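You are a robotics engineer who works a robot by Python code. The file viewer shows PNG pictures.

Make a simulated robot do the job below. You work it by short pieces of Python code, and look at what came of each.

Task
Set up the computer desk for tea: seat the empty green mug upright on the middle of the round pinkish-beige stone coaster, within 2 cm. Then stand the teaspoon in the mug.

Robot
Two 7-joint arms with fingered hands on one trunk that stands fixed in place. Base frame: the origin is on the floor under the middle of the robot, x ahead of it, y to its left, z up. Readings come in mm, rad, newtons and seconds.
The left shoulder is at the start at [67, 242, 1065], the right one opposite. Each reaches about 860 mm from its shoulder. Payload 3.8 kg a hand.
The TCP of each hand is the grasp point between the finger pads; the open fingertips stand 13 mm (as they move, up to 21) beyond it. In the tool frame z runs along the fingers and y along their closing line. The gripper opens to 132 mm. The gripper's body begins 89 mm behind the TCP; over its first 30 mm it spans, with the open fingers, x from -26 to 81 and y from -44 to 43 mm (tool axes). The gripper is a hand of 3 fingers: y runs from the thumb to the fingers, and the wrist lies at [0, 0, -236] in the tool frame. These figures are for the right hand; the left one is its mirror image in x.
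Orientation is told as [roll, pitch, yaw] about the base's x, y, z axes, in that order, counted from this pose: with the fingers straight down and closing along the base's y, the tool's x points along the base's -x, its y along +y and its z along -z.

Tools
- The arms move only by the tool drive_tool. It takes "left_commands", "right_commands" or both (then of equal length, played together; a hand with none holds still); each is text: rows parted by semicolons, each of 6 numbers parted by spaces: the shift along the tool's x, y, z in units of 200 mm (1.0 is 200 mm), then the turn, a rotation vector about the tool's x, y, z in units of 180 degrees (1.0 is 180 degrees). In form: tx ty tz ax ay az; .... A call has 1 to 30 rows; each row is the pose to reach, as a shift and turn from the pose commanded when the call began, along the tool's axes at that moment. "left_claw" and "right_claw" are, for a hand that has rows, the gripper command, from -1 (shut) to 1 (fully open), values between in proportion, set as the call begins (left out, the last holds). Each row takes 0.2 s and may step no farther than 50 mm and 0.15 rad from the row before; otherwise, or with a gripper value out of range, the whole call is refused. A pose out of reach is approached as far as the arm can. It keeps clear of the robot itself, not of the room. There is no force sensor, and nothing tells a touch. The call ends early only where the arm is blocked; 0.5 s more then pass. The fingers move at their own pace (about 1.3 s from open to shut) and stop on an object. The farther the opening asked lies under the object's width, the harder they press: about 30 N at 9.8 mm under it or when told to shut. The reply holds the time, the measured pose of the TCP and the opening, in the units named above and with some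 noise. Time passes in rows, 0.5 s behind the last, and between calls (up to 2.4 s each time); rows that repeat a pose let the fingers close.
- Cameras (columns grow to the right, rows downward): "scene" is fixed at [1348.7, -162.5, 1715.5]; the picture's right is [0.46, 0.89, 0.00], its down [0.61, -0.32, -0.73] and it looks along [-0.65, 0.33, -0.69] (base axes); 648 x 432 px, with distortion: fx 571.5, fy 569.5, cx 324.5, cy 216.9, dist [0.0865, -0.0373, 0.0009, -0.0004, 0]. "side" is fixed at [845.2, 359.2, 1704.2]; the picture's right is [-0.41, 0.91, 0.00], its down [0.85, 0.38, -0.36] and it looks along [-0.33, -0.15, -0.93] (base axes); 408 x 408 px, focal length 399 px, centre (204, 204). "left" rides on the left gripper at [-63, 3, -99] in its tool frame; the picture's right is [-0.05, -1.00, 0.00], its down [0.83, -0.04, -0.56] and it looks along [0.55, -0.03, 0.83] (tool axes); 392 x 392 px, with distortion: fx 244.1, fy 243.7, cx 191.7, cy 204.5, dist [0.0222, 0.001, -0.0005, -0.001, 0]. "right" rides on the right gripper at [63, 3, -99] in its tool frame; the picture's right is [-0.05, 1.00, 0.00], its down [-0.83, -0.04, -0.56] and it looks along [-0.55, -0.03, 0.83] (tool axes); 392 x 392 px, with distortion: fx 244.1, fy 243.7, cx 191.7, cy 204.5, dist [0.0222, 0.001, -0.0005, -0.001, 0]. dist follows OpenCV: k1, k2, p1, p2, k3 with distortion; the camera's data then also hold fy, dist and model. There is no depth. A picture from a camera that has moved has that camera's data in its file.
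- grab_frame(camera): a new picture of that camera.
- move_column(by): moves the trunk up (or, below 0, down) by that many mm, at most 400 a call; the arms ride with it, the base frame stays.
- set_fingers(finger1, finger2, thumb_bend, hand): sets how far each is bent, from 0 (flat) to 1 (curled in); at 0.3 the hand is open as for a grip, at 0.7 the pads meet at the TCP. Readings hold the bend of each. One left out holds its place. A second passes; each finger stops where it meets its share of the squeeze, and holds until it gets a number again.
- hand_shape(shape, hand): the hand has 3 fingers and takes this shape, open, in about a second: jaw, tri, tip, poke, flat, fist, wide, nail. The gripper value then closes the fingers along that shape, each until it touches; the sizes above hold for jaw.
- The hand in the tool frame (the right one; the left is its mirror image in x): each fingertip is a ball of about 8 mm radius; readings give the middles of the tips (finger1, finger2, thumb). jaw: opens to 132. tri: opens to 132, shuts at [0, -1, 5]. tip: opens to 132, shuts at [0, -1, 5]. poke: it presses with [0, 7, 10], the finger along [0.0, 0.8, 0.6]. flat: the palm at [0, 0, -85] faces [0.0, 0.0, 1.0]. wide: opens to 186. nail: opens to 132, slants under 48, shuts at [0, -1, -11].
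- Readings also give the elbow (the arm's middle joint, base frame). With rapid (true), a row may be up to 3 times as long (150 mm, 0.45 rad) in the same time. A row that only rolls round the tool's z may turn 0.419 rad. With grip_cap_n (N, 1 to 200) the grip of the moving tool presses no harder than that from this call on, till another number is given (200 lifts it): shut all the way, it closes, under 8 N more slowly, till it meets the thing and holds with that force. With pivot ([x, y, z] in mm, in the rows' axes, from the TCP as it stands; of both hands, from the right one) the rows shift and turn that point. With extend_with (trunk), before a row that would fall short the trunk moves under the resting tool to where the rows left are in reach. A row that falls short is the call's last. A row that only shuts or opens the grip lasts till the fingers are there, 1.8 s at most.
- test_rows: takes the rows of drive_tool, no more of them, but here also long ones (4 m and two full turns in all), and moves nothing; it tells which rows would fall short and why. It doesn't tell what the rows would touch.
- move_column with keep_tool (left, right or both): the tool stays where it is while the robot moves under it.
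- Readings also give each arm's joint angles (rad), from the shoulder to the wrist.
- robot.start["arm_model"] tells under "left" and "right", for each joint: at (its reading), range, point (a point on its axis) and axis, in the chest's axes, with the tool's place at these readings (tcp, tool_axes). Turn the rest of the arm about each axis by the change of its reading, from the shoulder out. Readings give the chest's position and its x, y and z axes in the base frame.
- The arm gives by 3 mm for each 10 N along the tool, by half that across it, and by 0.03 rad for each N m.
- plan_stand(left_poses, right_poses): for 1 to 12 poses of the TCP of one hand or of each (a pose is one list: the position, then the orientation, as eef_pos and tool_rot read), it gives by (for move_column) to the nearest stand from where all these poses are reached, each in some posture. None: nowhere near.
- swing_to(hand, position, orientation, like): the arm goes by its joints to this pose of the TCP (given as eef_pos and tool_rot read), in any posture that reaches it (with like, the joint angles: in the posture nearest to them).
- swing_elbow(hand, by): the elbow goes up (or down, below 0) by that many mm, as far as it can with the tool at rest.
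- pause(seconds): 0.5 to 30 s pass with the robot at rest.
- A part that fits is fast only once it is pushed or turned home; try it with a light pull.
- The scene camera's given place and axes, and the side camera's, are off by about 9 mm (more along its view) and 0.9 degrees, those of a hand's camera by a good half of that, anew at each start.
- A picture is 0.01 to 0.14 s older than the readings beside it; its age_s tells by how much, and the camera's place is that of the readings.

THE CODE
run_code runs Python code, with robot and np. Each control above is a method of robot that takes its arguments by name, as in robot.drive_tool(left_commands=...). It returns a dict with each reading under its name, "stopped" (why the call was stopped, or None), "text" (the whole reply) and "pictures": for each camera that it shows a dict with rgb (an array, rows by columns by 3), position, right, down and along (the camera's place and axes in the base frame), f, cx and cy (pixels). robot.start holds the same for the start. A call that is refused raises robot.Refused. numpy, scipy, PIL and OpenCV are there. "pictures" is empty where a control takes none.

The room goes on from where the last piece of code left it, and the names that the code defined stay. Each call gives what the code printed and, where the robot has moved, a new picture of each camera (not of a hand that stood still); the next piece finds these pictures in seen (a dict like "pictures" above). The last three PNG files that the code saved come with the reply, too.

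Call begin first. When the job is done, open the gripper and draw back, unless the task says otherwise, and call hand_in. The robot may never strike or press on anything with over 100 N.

Request:
begin()

```text
The code runs in /workdir/runs/start0.
time_s: 0.0
left_eef_pos: [285.7, 333.5, 1067.0]
left_tool_rot: [-0.001, 0.0, 0.002]
left_width: 131.6
left_shape: jaw
left_bend: [0.3, 0.3, 0.3]
left_fingertips: [[-11.5, 73.6, 4.8], [12.0, 74.0, 4.8], [0.2, -75.2, 4.0]]
left_joint angles: [0.438, 1.836, 0.831, 2.194, -0.86, 2.011, -0.548]
left_elbow: [128.6, 545.6, 1160.3]
right_eef_pos: [367.6, 57.3, 1105.6]
right_tool_rot: [-0.001, 0.001, 0.001]
right_width: 131.8
right_shape: jaw
right_bend: [0.3, 0.3, 0.3]
right_fingertips: [[12.0, 73.9, 4.8], [-12.6, 74.2, 5.6], [0.5, -74.3, 4.0]]
right_joint angles: [2.334, 0.518, -0.883, 1.597, 1.944, -2.011, 0.18]
right_elbow: [388.8, -210.9, 1204.4]
trunk travel left (down, up): [-377.0, 104.0]
chest position: [40.2, 0.3, 1076.3]
chest axes: [[0.8946, 0.0004, -0.4468], [-0.0004, 1.0, 0.0], [0.4468, 0.0002, 0.8946]]
at 0 s; pictures: scene, right, left, side
```

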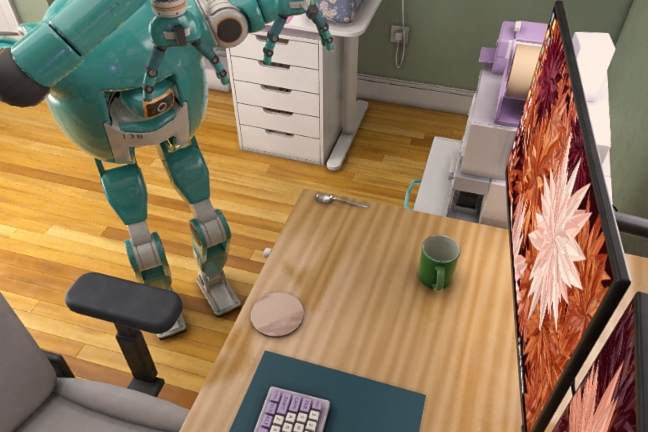

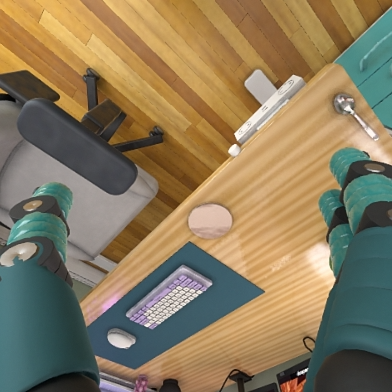

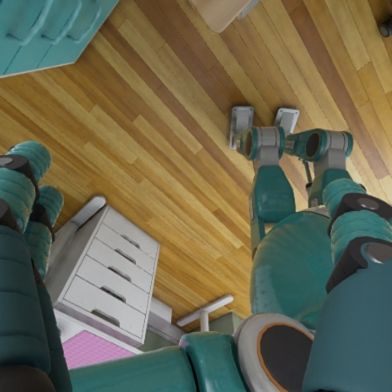

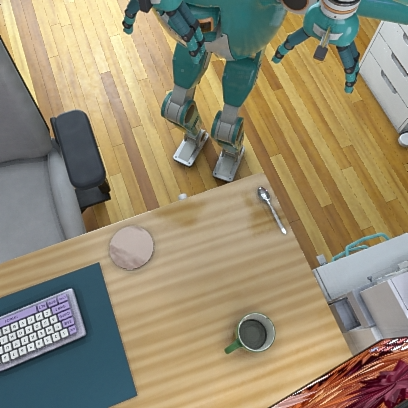

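```python
import cv2, json
from PIL import Image
S=robot.start
print(S.keys())
for k,v in S['pictures'].items():
    print(k,{a:(b if a!='rgb' else b.shape) for a,b in v.items()})
print(S['arm_model'])
def up(p,name,box=None,s=3):
    im=p['rgb']
    if box: im=im[box[1]:box[3],box[0]:box[2]]
    Image.fromarray(cv2.resize(im,None,fx=s,fy=s,interpolation=cv2.INTER_CUBIC)).save(name)
up(S['pictures']['scene'],'a.png',(230,170,500,370),4)
up(S['pictures']['side'],'b.png',(90,160,330,380),4)
up(S['pictures']['right'],'c.png',None,3)
```

```text
dict_keys(['stopped', 'text', 'time_s', 'left_eef_pos', 'left_tool_rot', 'left_width', 'left_shape', 'left_bend', 'left_fingertips', 'left_joint angles', 'left_elbow', 'right_eef_pos', 'right_tool_rot', 'right_width', 'right_shape', 'right_bend', 'right_fingertips', 'right_joint angles', 'right_elbow', 'trunk travel left (down, up)', 'chest position', 'chest axes', 'pictures', 'arm_model'])
scene {'position': array([1348.7, -162.5, 1715.5]), 'right': array([0.4586, 0.8887, 0.    ]), 'down': array([ 0.611 , -0.3153, -0.7261]), 'along': array([-0.6453,  0.333 , -0.6876]), 'f': 571.5, 'cx': 324.5, 'cy': 216.9, 'fy': 569.5, 'dist': array([ 0.0865, -0.0373,  0.0009, -0.0004,  0.    ]), 'model': 'radial', 'age_s': 0.067, 'rgb': (432, 648, 3)}
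right {'position': array([ 306. ,   60.3, 1206. ]), 'right': array([ 5.060e-02,  9.987e-01, -9.000e-04]), 'down': array([ 0.8311, -0.0416,  0.5547]), 'along': array([ 0.5538, -0.0287, -0.8321]), 'f': 244.1, 'cx': 191.7, 'cy': 204.5, 'fy': 243.7, 'dist': array([ 0.0222,  0.001 , -0.0005, -0.001 ,  0.    ]), 'model': 'radial', 'age_s': 0.081, 'rgb': (392, 392, 3)}
left {'position': array([ 346.6,  338.4, 1166.8]), 'right': array([ 5.320e-02, -9.986e-01, -4.000e-04]), 'down': array([-0.8312, -0.0445,  0.5542]), 'along': array([-0.5534, -0.0292, -0.8324]), 'f': 244.1, 'cx': 191.7, 'cy': 204.5, 'fy': 243.7, 'dist': array([ 0.0222,  0.001 , -0.0005, -0.001 ,  0.    ]), 'model': 'radial', 'age_s': 0.101, 'rgb': (392, 392, 3)}
side {'position': array([ 845.2,  359.2, 1704.2]), 'right': array([-0.4101,  0.912 ,  0.    ]), 'down': array([ 0.8506,  0.3825, -0.3607]), 'along': array([-0.329 , -0.1479, -0.9327]), 'f': 399.1, 'cx': 204.0, 'cy': 204.0, 'age_s': 0.099, 'rgb': (408, 408, 3)}
{'left': {'at': [0.43808, 1.83626, 0.8313, 2.19405, -0.8608, 2.00992, -0.54856], 'range': [[-1.15192, 2.96706], [-0.40143, 2.56563], [-2.56563, 2.56563], [0.03491, 2.51327], [-2.86234, 2.86234], [-2.00713, 2.00713], [-3.00197, 3.00197]], 'point': [[20.0, 173.9, 0.0], [28.7, 242.3, 1.8], [30.1, 335.6, 27.5], [42.2, 545.5, 114.6], [69.8, 490.7, 193.2], [116.9, 334.5, 312.9], [141.5, 334.5, 263.7]], 'axis': [[0.0, -0.9553, -0.2955], [0.9056, -0.1253, 0.4052], [-0.0146, -0.964, -0.2655], [0.9547, 0.0654, -0.2903], [-0.2328, 0.7719, -0.5916], [0.7629, 0.5222, 0.3812], [-0.4469, 0.0, 0.8946]], 'slides': [False, False, False, False, False, False, False], 'tcp': [222.6, 334.5, 101.5], 'tool_axes': [[-0.8946, -0.0008, -0.4469], [-0.0007, 1.0, -0.0003], [0.4469, 0.0, -0.8946]]}, 'right': {'at': [2.33403, 0.51924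, -0.88331, 1.59645, 1.94395, -2.0101, 0.17977], 'range': [[-1.15192, 2.96706], [-0.40143, 2.56563], [-2.56563, 2.56563], [0.03491, 2.51327], [-2.86234, 2.86234], [-2.00713, 2.00713], [-3.00197, 3.00197]], 'point': [[20.0, -173.9, 0.0], [34.7, -232.7, 33.0], [103.0, -233.5, 101.5], [252.8, -209.1, 271.1], [241.5, -123.8, 321.6], [173.6, 56.4, 383.9], [198.2, 56.4, 334.7]], 'axis': [[0.0, -0.9553, 0.2955], [0.6912, -0.2135, -0.6904], [0.7053, -0.0084, 0.7088], [-0.634, -0.4548, 0.6255], [-0.3352, 0.8905, 0.3078], [0.8801, 0.1793, 0.4397], [0.4469, -0.0001, -0.8946]], 'slides': [False, False, False, False, False, False, False], 'tcp': [279.3, 56.3, 172.5], 'tool_axes': [[-0.8946, -0.0005, -0.4469], [-0.0004, 1.0, -0.0003], [0.4469, -0.0001, -0.8946]]}}
at 0 s; pictures: a.png, b.png, c.png
```

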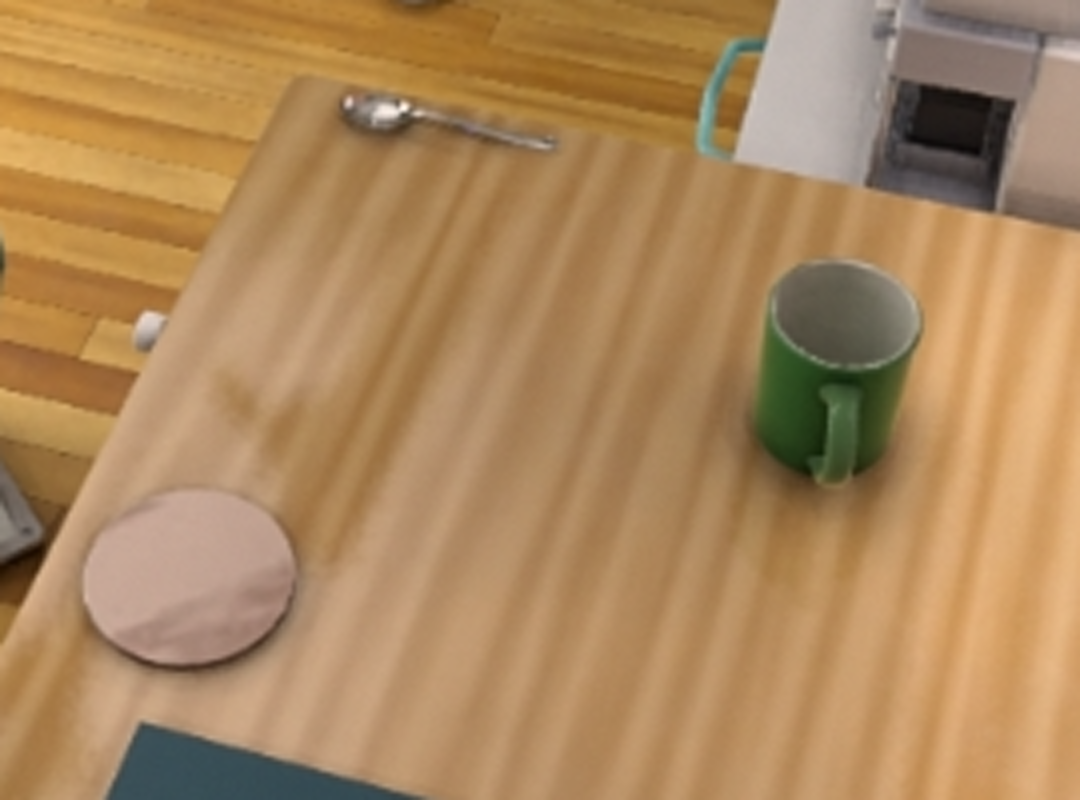

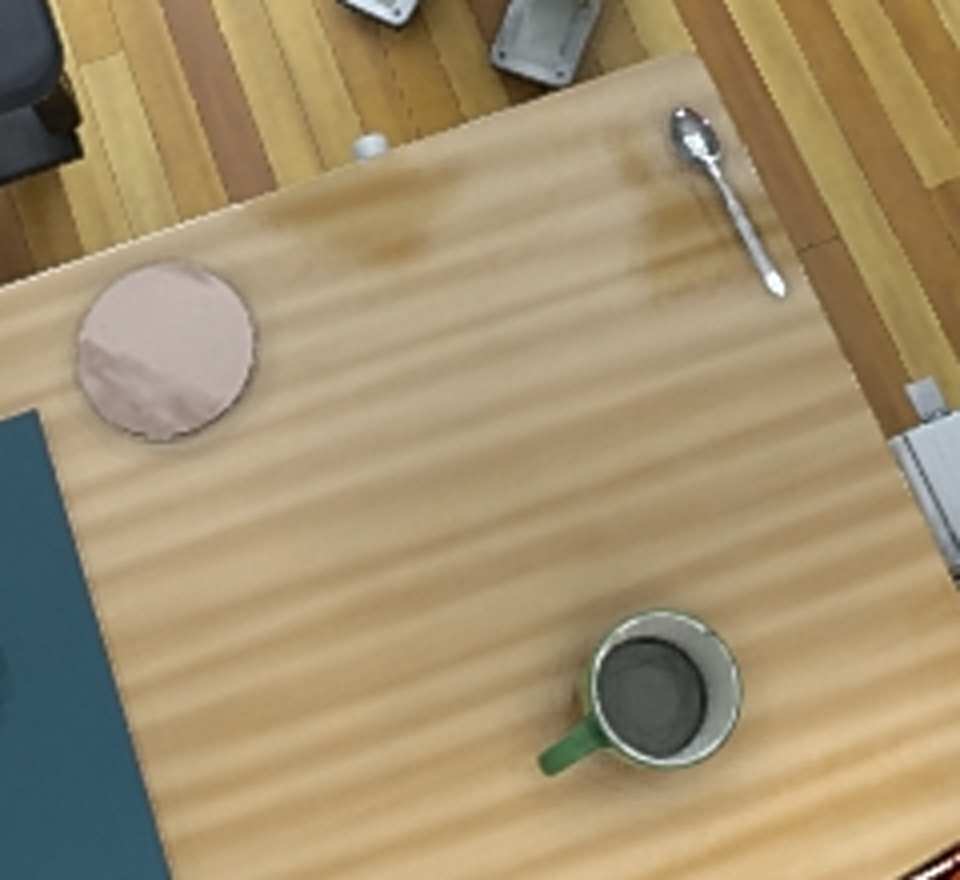

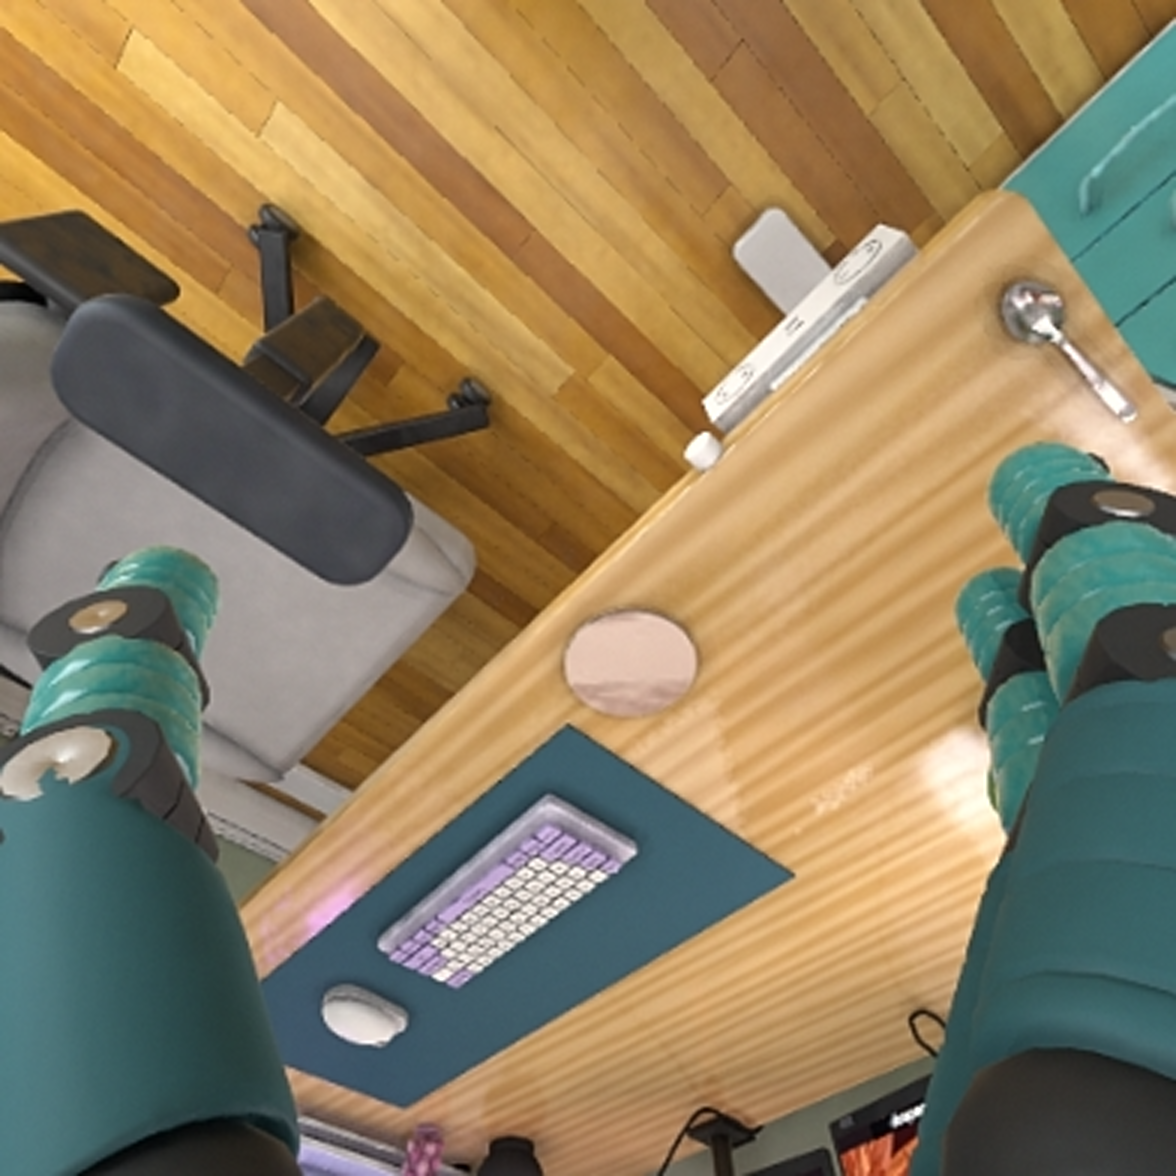

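```python
from scipy.spatial.transform import Rotation as Rot
def Kd(p):
    return np.array([[p['f'],0,p['cx']],[0,p.get('fy',p['f']),p['cy']],[0,0,1.]]), np.array(p.get('dist',np.zeros(5)),float)
def ray(p,u,v):
    K,d=Kd(p)
    x,y=cv2.undistortPoints(np.array([[[u,v]]],float),K,d)[0,0]
    r=p['right']*x+p['down']*y+p['along']
    return np.array(p['position'],float), r/np.linalg.norm(r)
def proj(p,P):
    P=np.atleast_2d(np.array(P,float))-p['position']
    c=np.stack([P@p['right'],P@p['down'],P@p['along']],1)
    K,d=Kd(p)
    return cv2.projectPoints(c,np.zeros(3),np.zeros(3),K,d)[0][:,0]
def tri(obs):
    A=np.zeros((3,3));b=np.zeros(3);rs=[]
    for p,u,v in obs:
        o,r=ray(p,u,v);M=np.eye(3)-np.outer(r,r);A+=M;b+=M@o;rs.append((o,M))
    X=np.linalg.solve(A,b)
    return X.round(1),[round(float(np.linalg.norm(M@(X-o))),1) for o,M in rs]
def onz(p,u,v,z):
    o,r=ray(p,u,v);return o+r*(z-o[2])/r[2]
P0=S['pictures'];sc,sd,rt=P0['scene'],P0['side'],P0['right']
def f(x,y,ox,oy,s): return (ox+(x+.5)/s-.5, oy+(y+.5)/s-.5)
print('coaster',tri([(sc,*f(190,576,230,170,4)),(sd,*f(166,350,90,160,4)),(rt,*f(631,662,0,0,3))]))
print('bowl',tri([(sc,*f(377,110,230,170,4)),(sd,*f(695,140,90,160,4)),(rt,*f(1032,311,0,0,3))]))
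print('handle end',tri([(sc,*f(555,145,230,170,4)),(sd,*f(783,297,90,160,4)),(rt,*f(1133,419,0,0,3))]))
print('mat corner',tri([(sc,*f(142,722,230,170,4)),(sd,*f(37,408,90,160,4)),(rt,*f(568,724,0,0,3))]))
print('desk corner',tri([(sc,*f(297,75,230,170,4)),(sd,*f(695,52,90,160,4)),(rt,*f(1012,188,0,0,3))]))
print('mug rim',tri([(sc,*f(845,313,230,170,4)),(sd,*f(666,689,90,160,4))]))
```

```text
coaster (array([668.9,  85.7, 743.4]), [12.9, 15.9, 6.0])
bowl (array([410.8, 326.9, 760.4]), [16.9, 17.8, 11.3])
handle end (array([482.7, 415.1, 751.2]), [18.0, 18.5, 11.7])
mat corner (array([735. ,  30.6, 739.9]), [11.7, 14.1, 5.5])
desk corner (array([348.5, 302.4, 751.8]), [16.9, 18.3, 11.3])
mug rim (array([749.2, 426.2, 865. ]), [11.3, 11.3])
at 0 s; pictures: none, as the robot has not moved
```

```python
print('mon bottom far',tri([(sc,507,170),(sd,384,340)]))
up(sd,'a.png',(240,260,408,408),6)
up(sc,'b.png',(400,0,648,432),3)
R0=np.diag([-1.,1,-1])
def RR(rpy): return Rot.from_euler('xyz',rpy).as_matrix()@R0
def rpy(R): return Rot.from_matrix(R@R0.T).as_euler('xyz')
d=np.radians
for pit in (0,-30,-45,-60,-75):
  for yaw in (0,):
    try:
        r=robot.plan_stand(left_poses=[[750,426,810,0,d(pit),d(yaw)],[669,86,815,0,d(pit),d(yaw-25)]])
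        print(pit,yaw,r['text'])
    except Exception as e: print(e)
print(robot.plan_stand(left_poses=[[470,400,750,0,0,d(50)]])['text'])
```

```text
mon bottom far (array([676. , 636.3, 940.2]), [10.4, 10.4])
0 0 by: None
-30 0 by: -100.0
-45 0 by: -200.0
-60 0 by: -100.0
-75 0 by: -100.0
by: 0.0
at 0 s; pictures: scene, side, a.png, b.png
```

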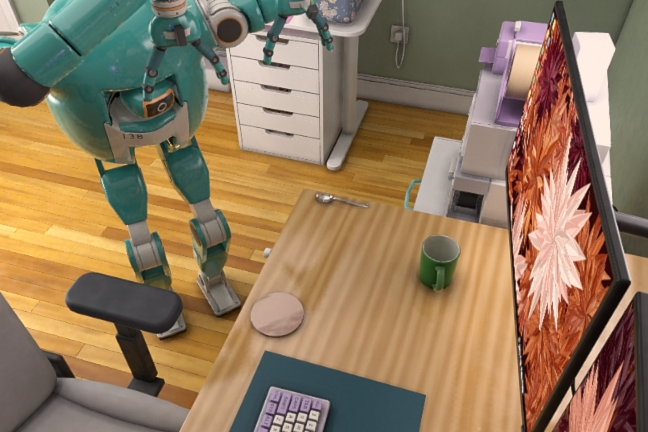

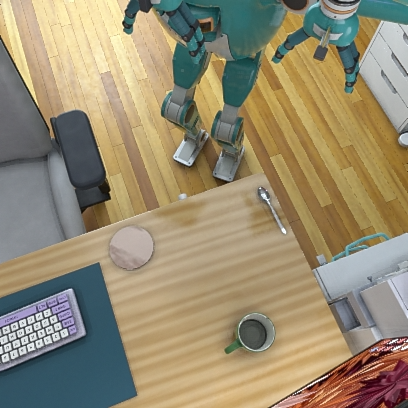

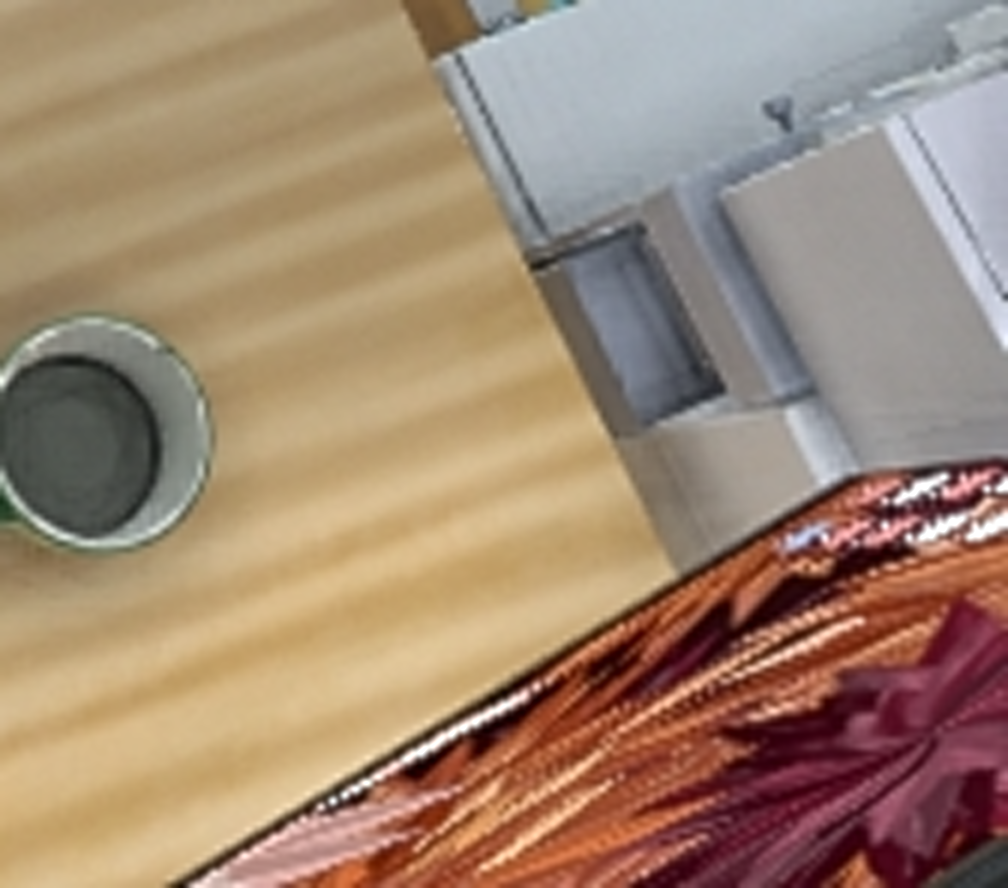

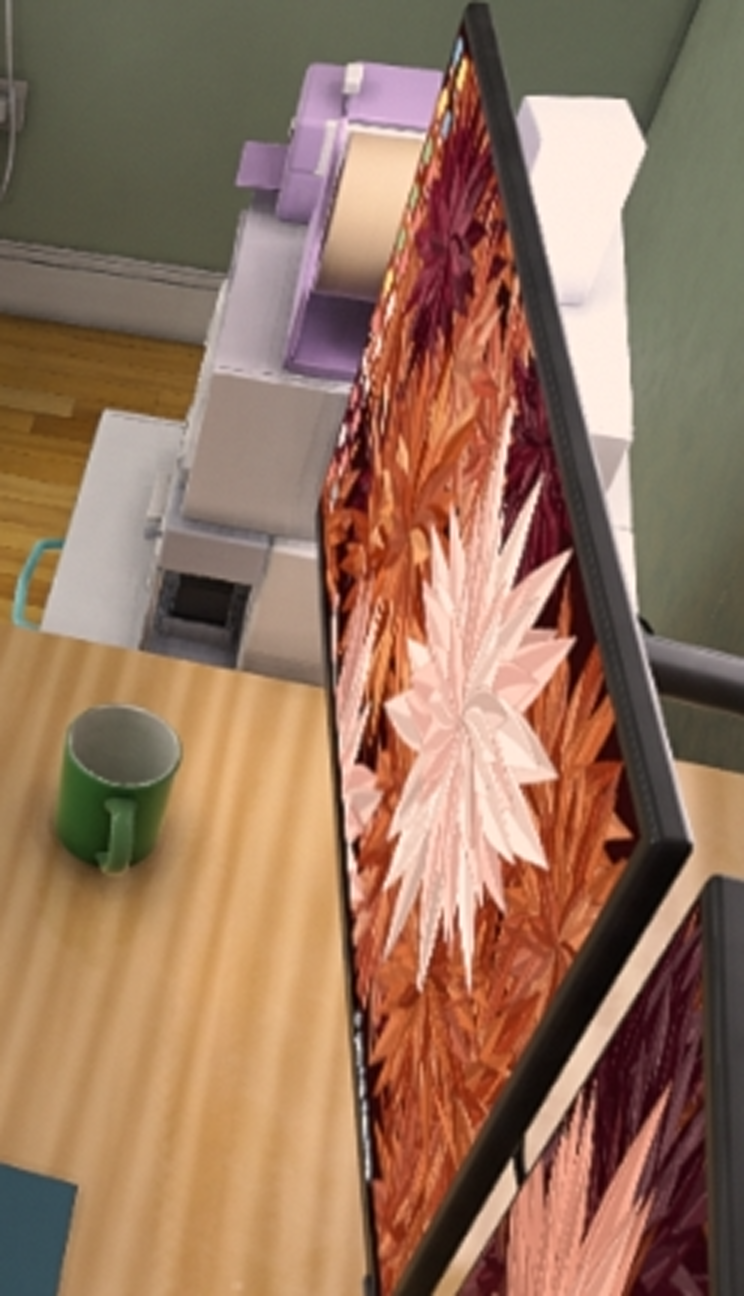

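```python
from scipy.spatial.transform import Slerp
last=S
cmd={h:(np.array(S[h+'_eef_pos'],float),RR(S[h+'_tool_rot'])) for h in('left','right')}
def meas(h): return np.array(last[h+'_eef_pos'],float),RR(last[h+'_tool_rot'])
def sync():
    for h in cmd: cmd[h]=meas(h)
def mkrows(h,wps,step=35,ast=0.12,hold=0):
    p0,Ra=cmd[h];out=[];p,R=p0,Ra
    for q,Q in wps:
        q=np.array(q,float); Q=R if Q is None else Q
        rv=Rot.from_matrix(R.T@Q).as_rotvec()
        n=max(1,int(np.ceil(max(np.linalg.norm(q-p)/step,np.linalg.norm(rv)/ast))))
        for i in range(1,n+1):
            out.append((p+(q-p)*i/n,R@Rot.from_rotvec(rv*i/n).as_matrix()))
        p,R=q,Q
    out+= [out[-1]]*hold
    return out
def txt(h,poses):
    p0,Ra=cmd[h]
    return '; '.join(' '.join('%.5f'%v for v in list(Ra.T@(p-p0)/200)+list(Rot.from_matrix(Ra.T@R).as_rotvec()/np.pi)) for p,R in poses)
def show(h):
    print(h,'pos',last[h+'_eef_pos'],'rot',np.degrees(last[h+'_tool_rot']).round(1),'w',last[h+'_width'],'j',last[h+'_joint angles'],'el',last[h+'_elbow'],'stopped',last['stopped'])
def go(h,wps,claw=None,step=35,ast=0.12,hold=0,**kw):
    global last
    poses=mkrows(h,wps,step,ast,hold)
    for i in range(0,len(poses),30):
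        ch=poses[i:i+30]
        a={h+'_commands':txt(h,ch)};a.update(kw)
        if claw is not None:a[h+'_claw']=claw
        last=robot.drive_tool(**a)
        cmd[h]=ch[-1]
        if last['stopped'] or np.linalg.norm(meas(h)[0]-cmd[h][0])>8:
            print('SHORT',last['text']);cmd[h]=meas(h);show(h);return False
    show(h);return True
def test(h,wps,step=35,ast=0.12):
    poses=mkrows(h,wps,step,ast)
    if len(poses)>30: poses=mkrows(h,wps,step*3,ast*3)
    print(robot.test_rows(**{h+'_commands':txt(h,poses)})['text'])
def E(r,p,y): return RR(np.radians([r,p,y]))
test('left',[((540,380,980),E(0,-65,5))])
test('right',[((380,-150,1105),E(0,0,0))])
print(onz(sd,270,408,935))
```

```text
every row is in reach
left fingertips at the last pose, as now bent (base frame): [[543.0, 455.0, 990.0], [532.0, 454.0, 968.0], [549.0, 306.0, 979.0]]
every row is in reach
right fingertips at the last pose, as now bent (base frame): [[368.0, -77.0, 1100.0], [392.0, -77.0, 1100.0], [380.0, -226.0, 1101.0]]
[871.34228473 495.83904297 935.        ]
at 0 s; pictures: scene, side
```

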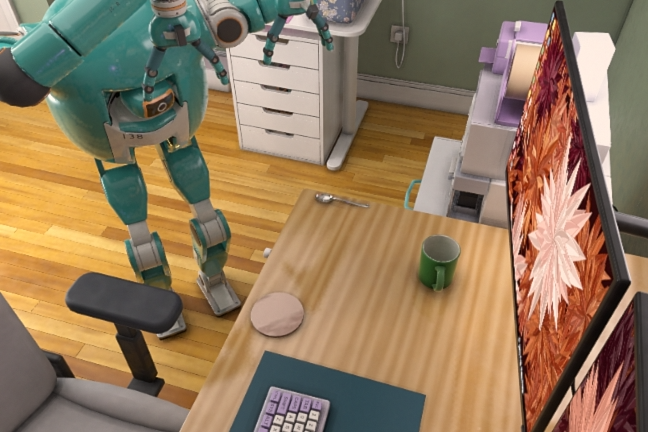

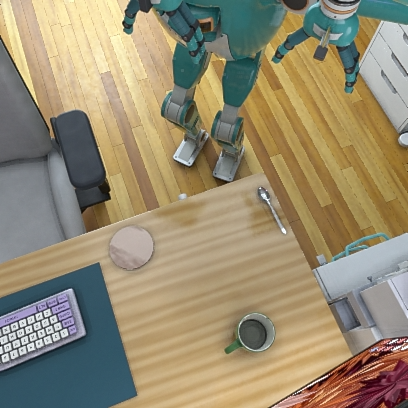

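```python
go('right',[((400,-130,1090),E(0,0,20))])
go('left',[((540,380,980),E(0,-65,5))])
```

```text
right pos [400.5, -130.6, 1089.3] rot [ 0.3 -0.1 20.2] w 131.8 j [2.382, 1.189, -1.178, 1.92, 2.142, -1.827, -0.546] el [318.7, -403.7, 1235.6] stopped None
left pos [538.2, 380.9, 979.8] rot [  0.5 -65.    4.2] w 131.6 j [0.344, 1.323, 0.319, 2.377, -2.531, 1.175, -0.62] el [112.1, 551.1, 986.0] stopped None
at 4 s; pictures: scene, right, left, side
```

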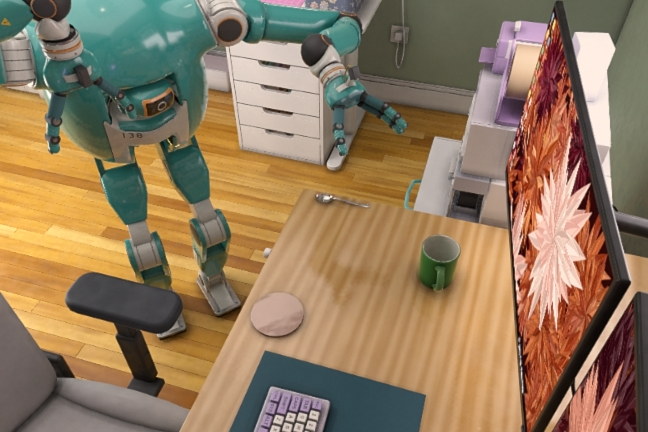

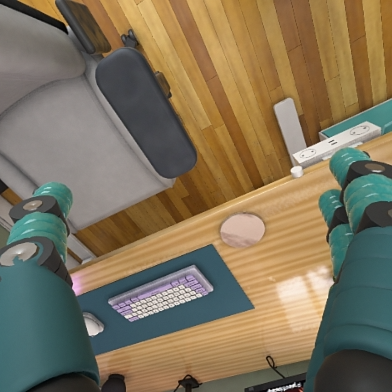

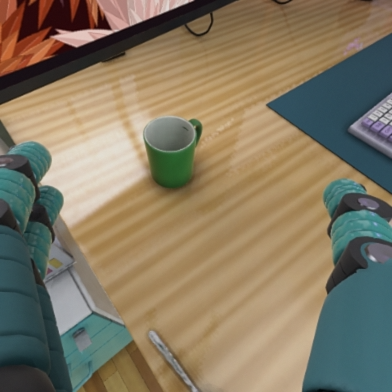

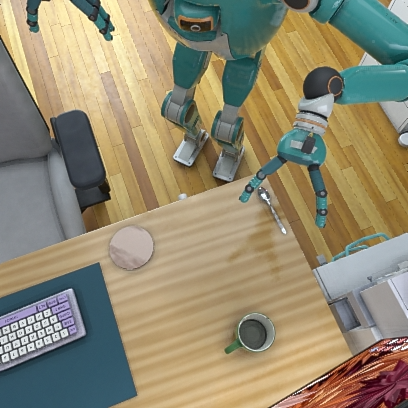

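```python
V={}
V['L1']=seen['left'];V['R1']=seen['right'];V['R0']=rt
def snap(name,cam):
    r=robot.grab_frame(camera=cam);V[name]=r['pictures'][cam];return V[name]
go('left',[((560,240,960),E(0,-60,10))]);snap('L2','left')
go('left',[((480,330,930),E(0,-35,30))]);snap('L3','left')
for n in('L1','L2','L3'): up(V[n],n+'.png',None,3)
```

```text
left pos [560.3, 240.3, 961.3] rot [  0.6 -60.    9.5] w 131.6 j [1.157, 1.096, -0.494, 2.398, -2.745, 1.763, -0.344] el [282.4, 470.6, 969.9] stopped None
left pos [478.4, 330.7, 930.2] rot [ -0.2 -35.1  30.3] w 131.6 j [1.216, 1.494, -0.494, 2.381, -2.049, 1.791, 0.042] el [229.2, 527.7, 1072.7] stopped None
at 7 s; pictures: scene, left, side, L1.png, L2.png, L3.png
```

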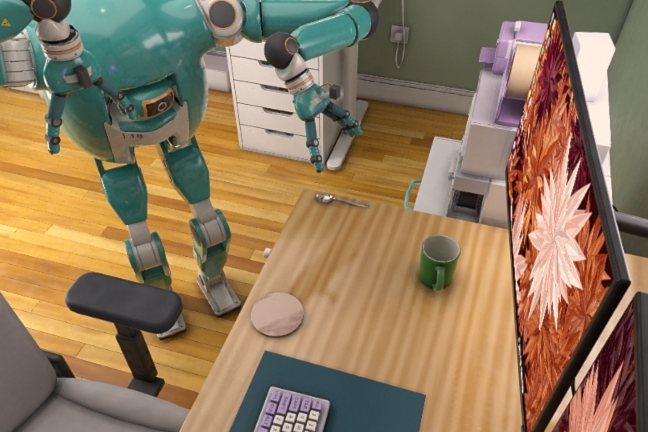

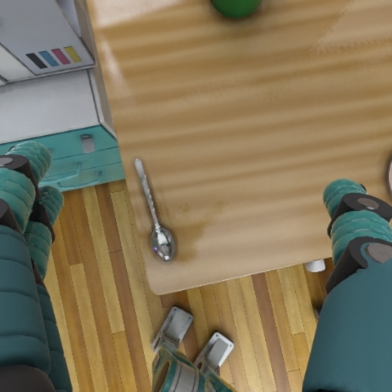

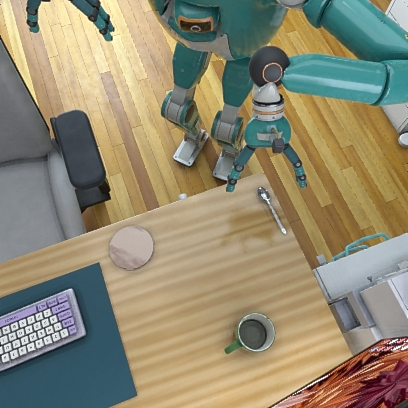

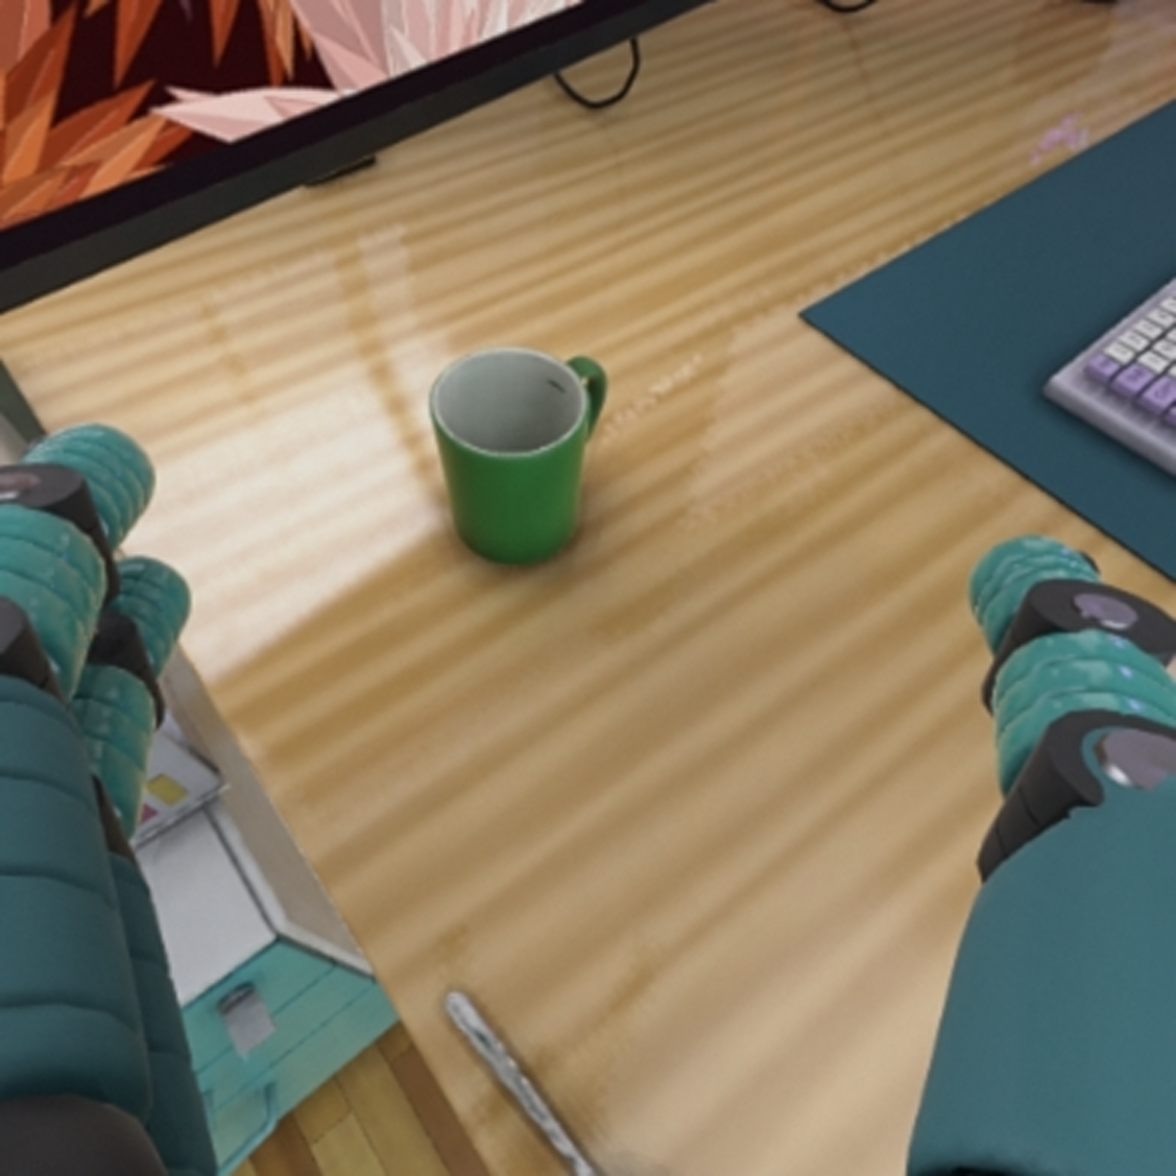

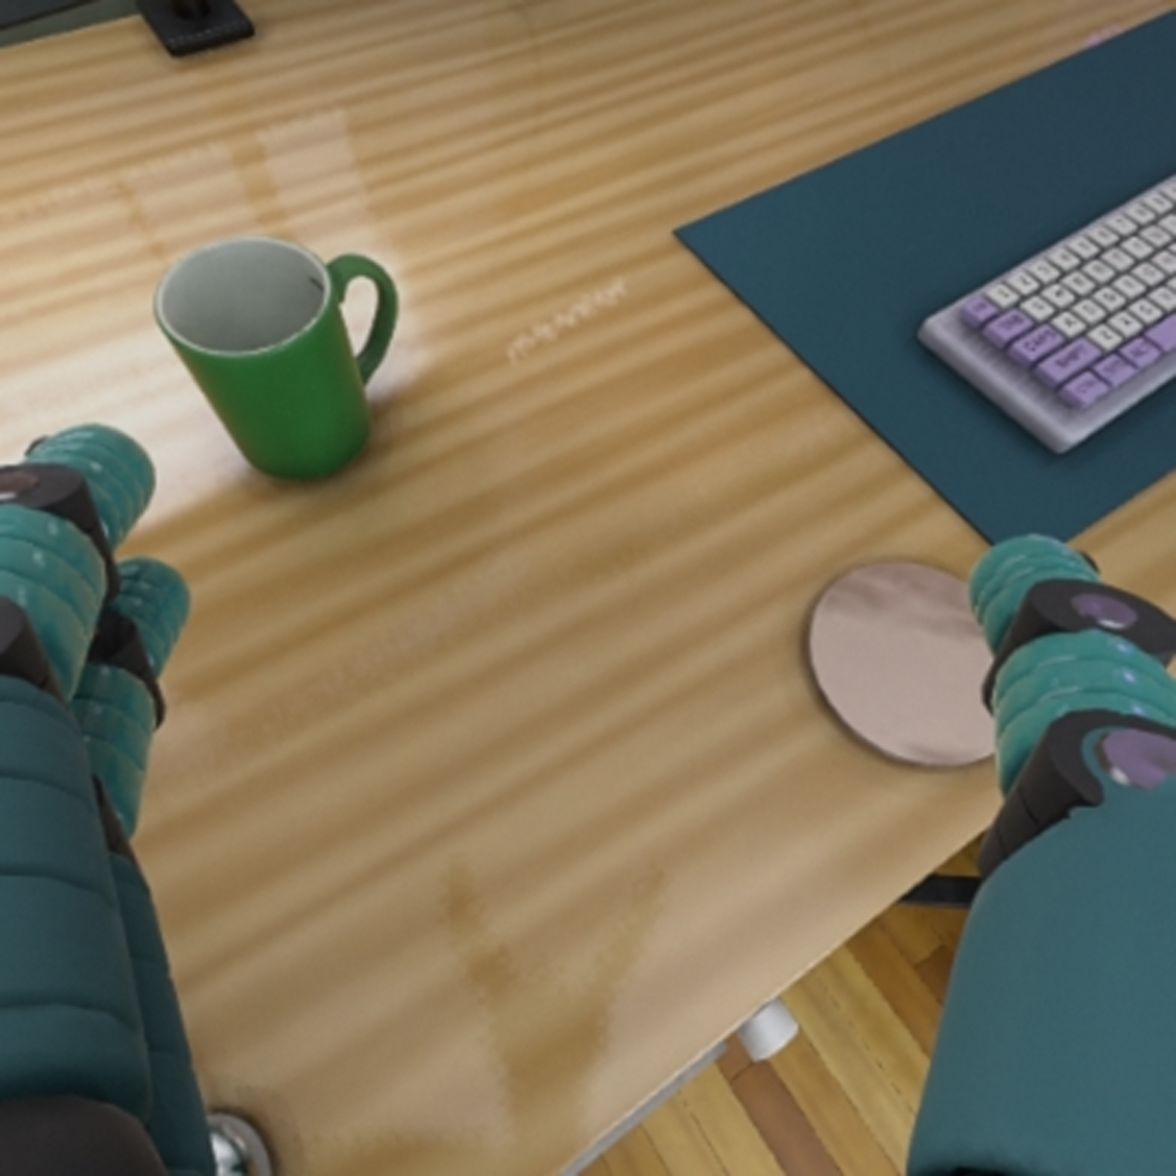

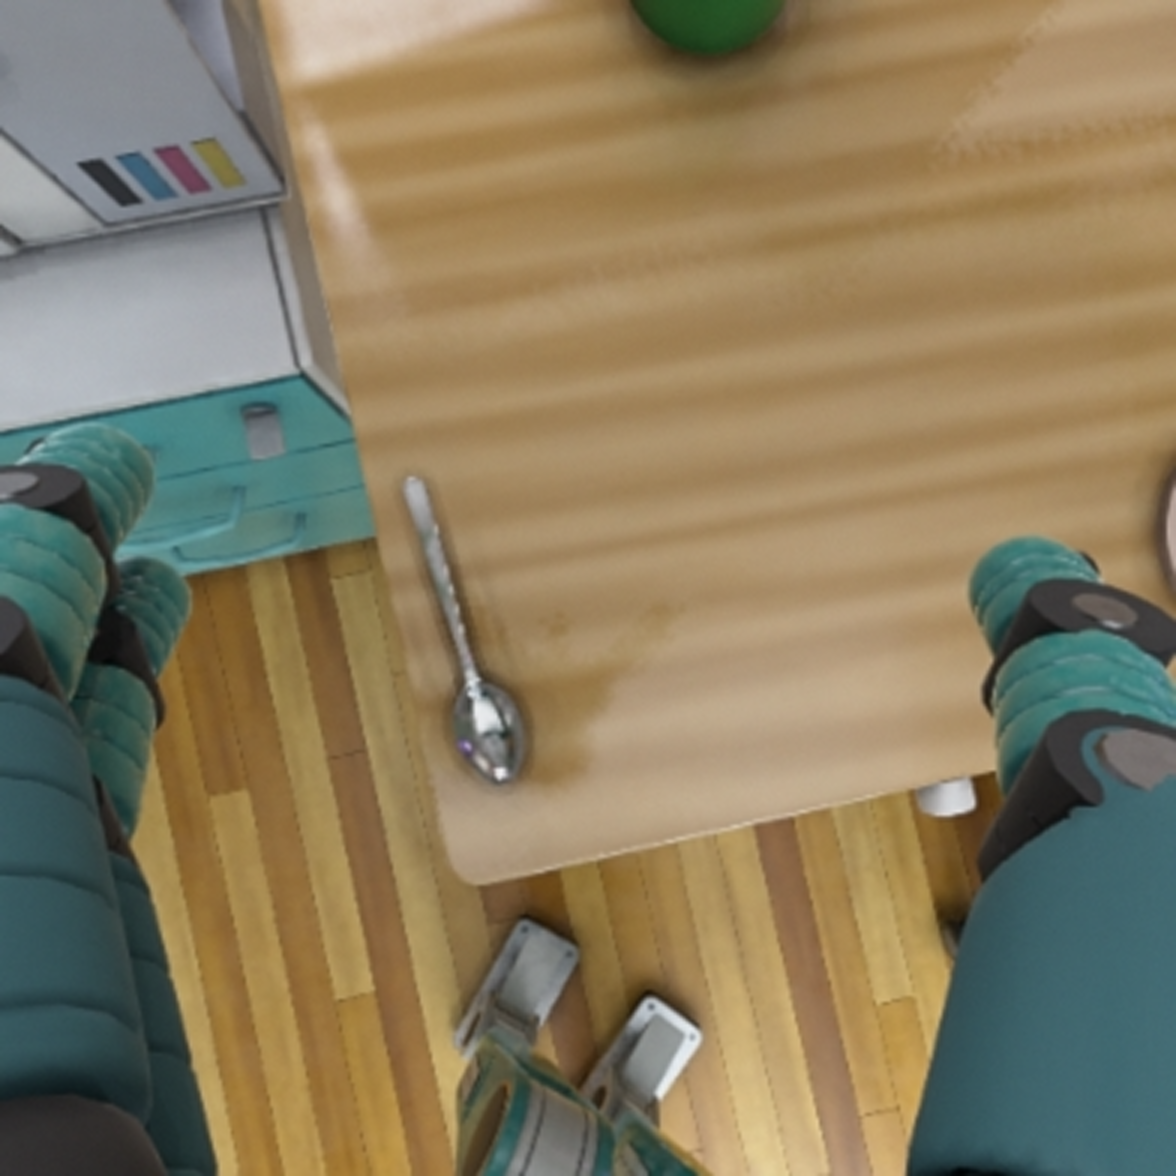

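```python
go('left',[((600,200,930),E(0,-45,-25))]);snap('L4','left')
V['S1']=robot.grab_frame(camera='scene')['pictures']['scene']
go('left',[((590,330,930),E(0,-50,-10)),((620,380,930),E(0,-55,0))]);snap('L5','left')
for n in('L4','L5','R1'): up(V[n],n+'.png',None,3)
```

```text
left pos [599.1, 202.4, 932.5] rot [  0.2 -45.3 -25.2] w 131.6 j [1.253, 1.306, -0.562, 2.066, -2.046, 1.138, -0.962] el [266.7, 502.0, 1030.4] stopped None
left pos [617.5, 381.9, 931.9] rot [ -0.2 -54.9   0.1] w 131.6 j [0.853, 1.623, -0.372, 2.033, -2.295, 0.864, -0.585] el [176.3, 549.3, 1076.5] stopped None
at 11 s; pictures: scene, left, side, L4.png, L5.png, R1.png
```

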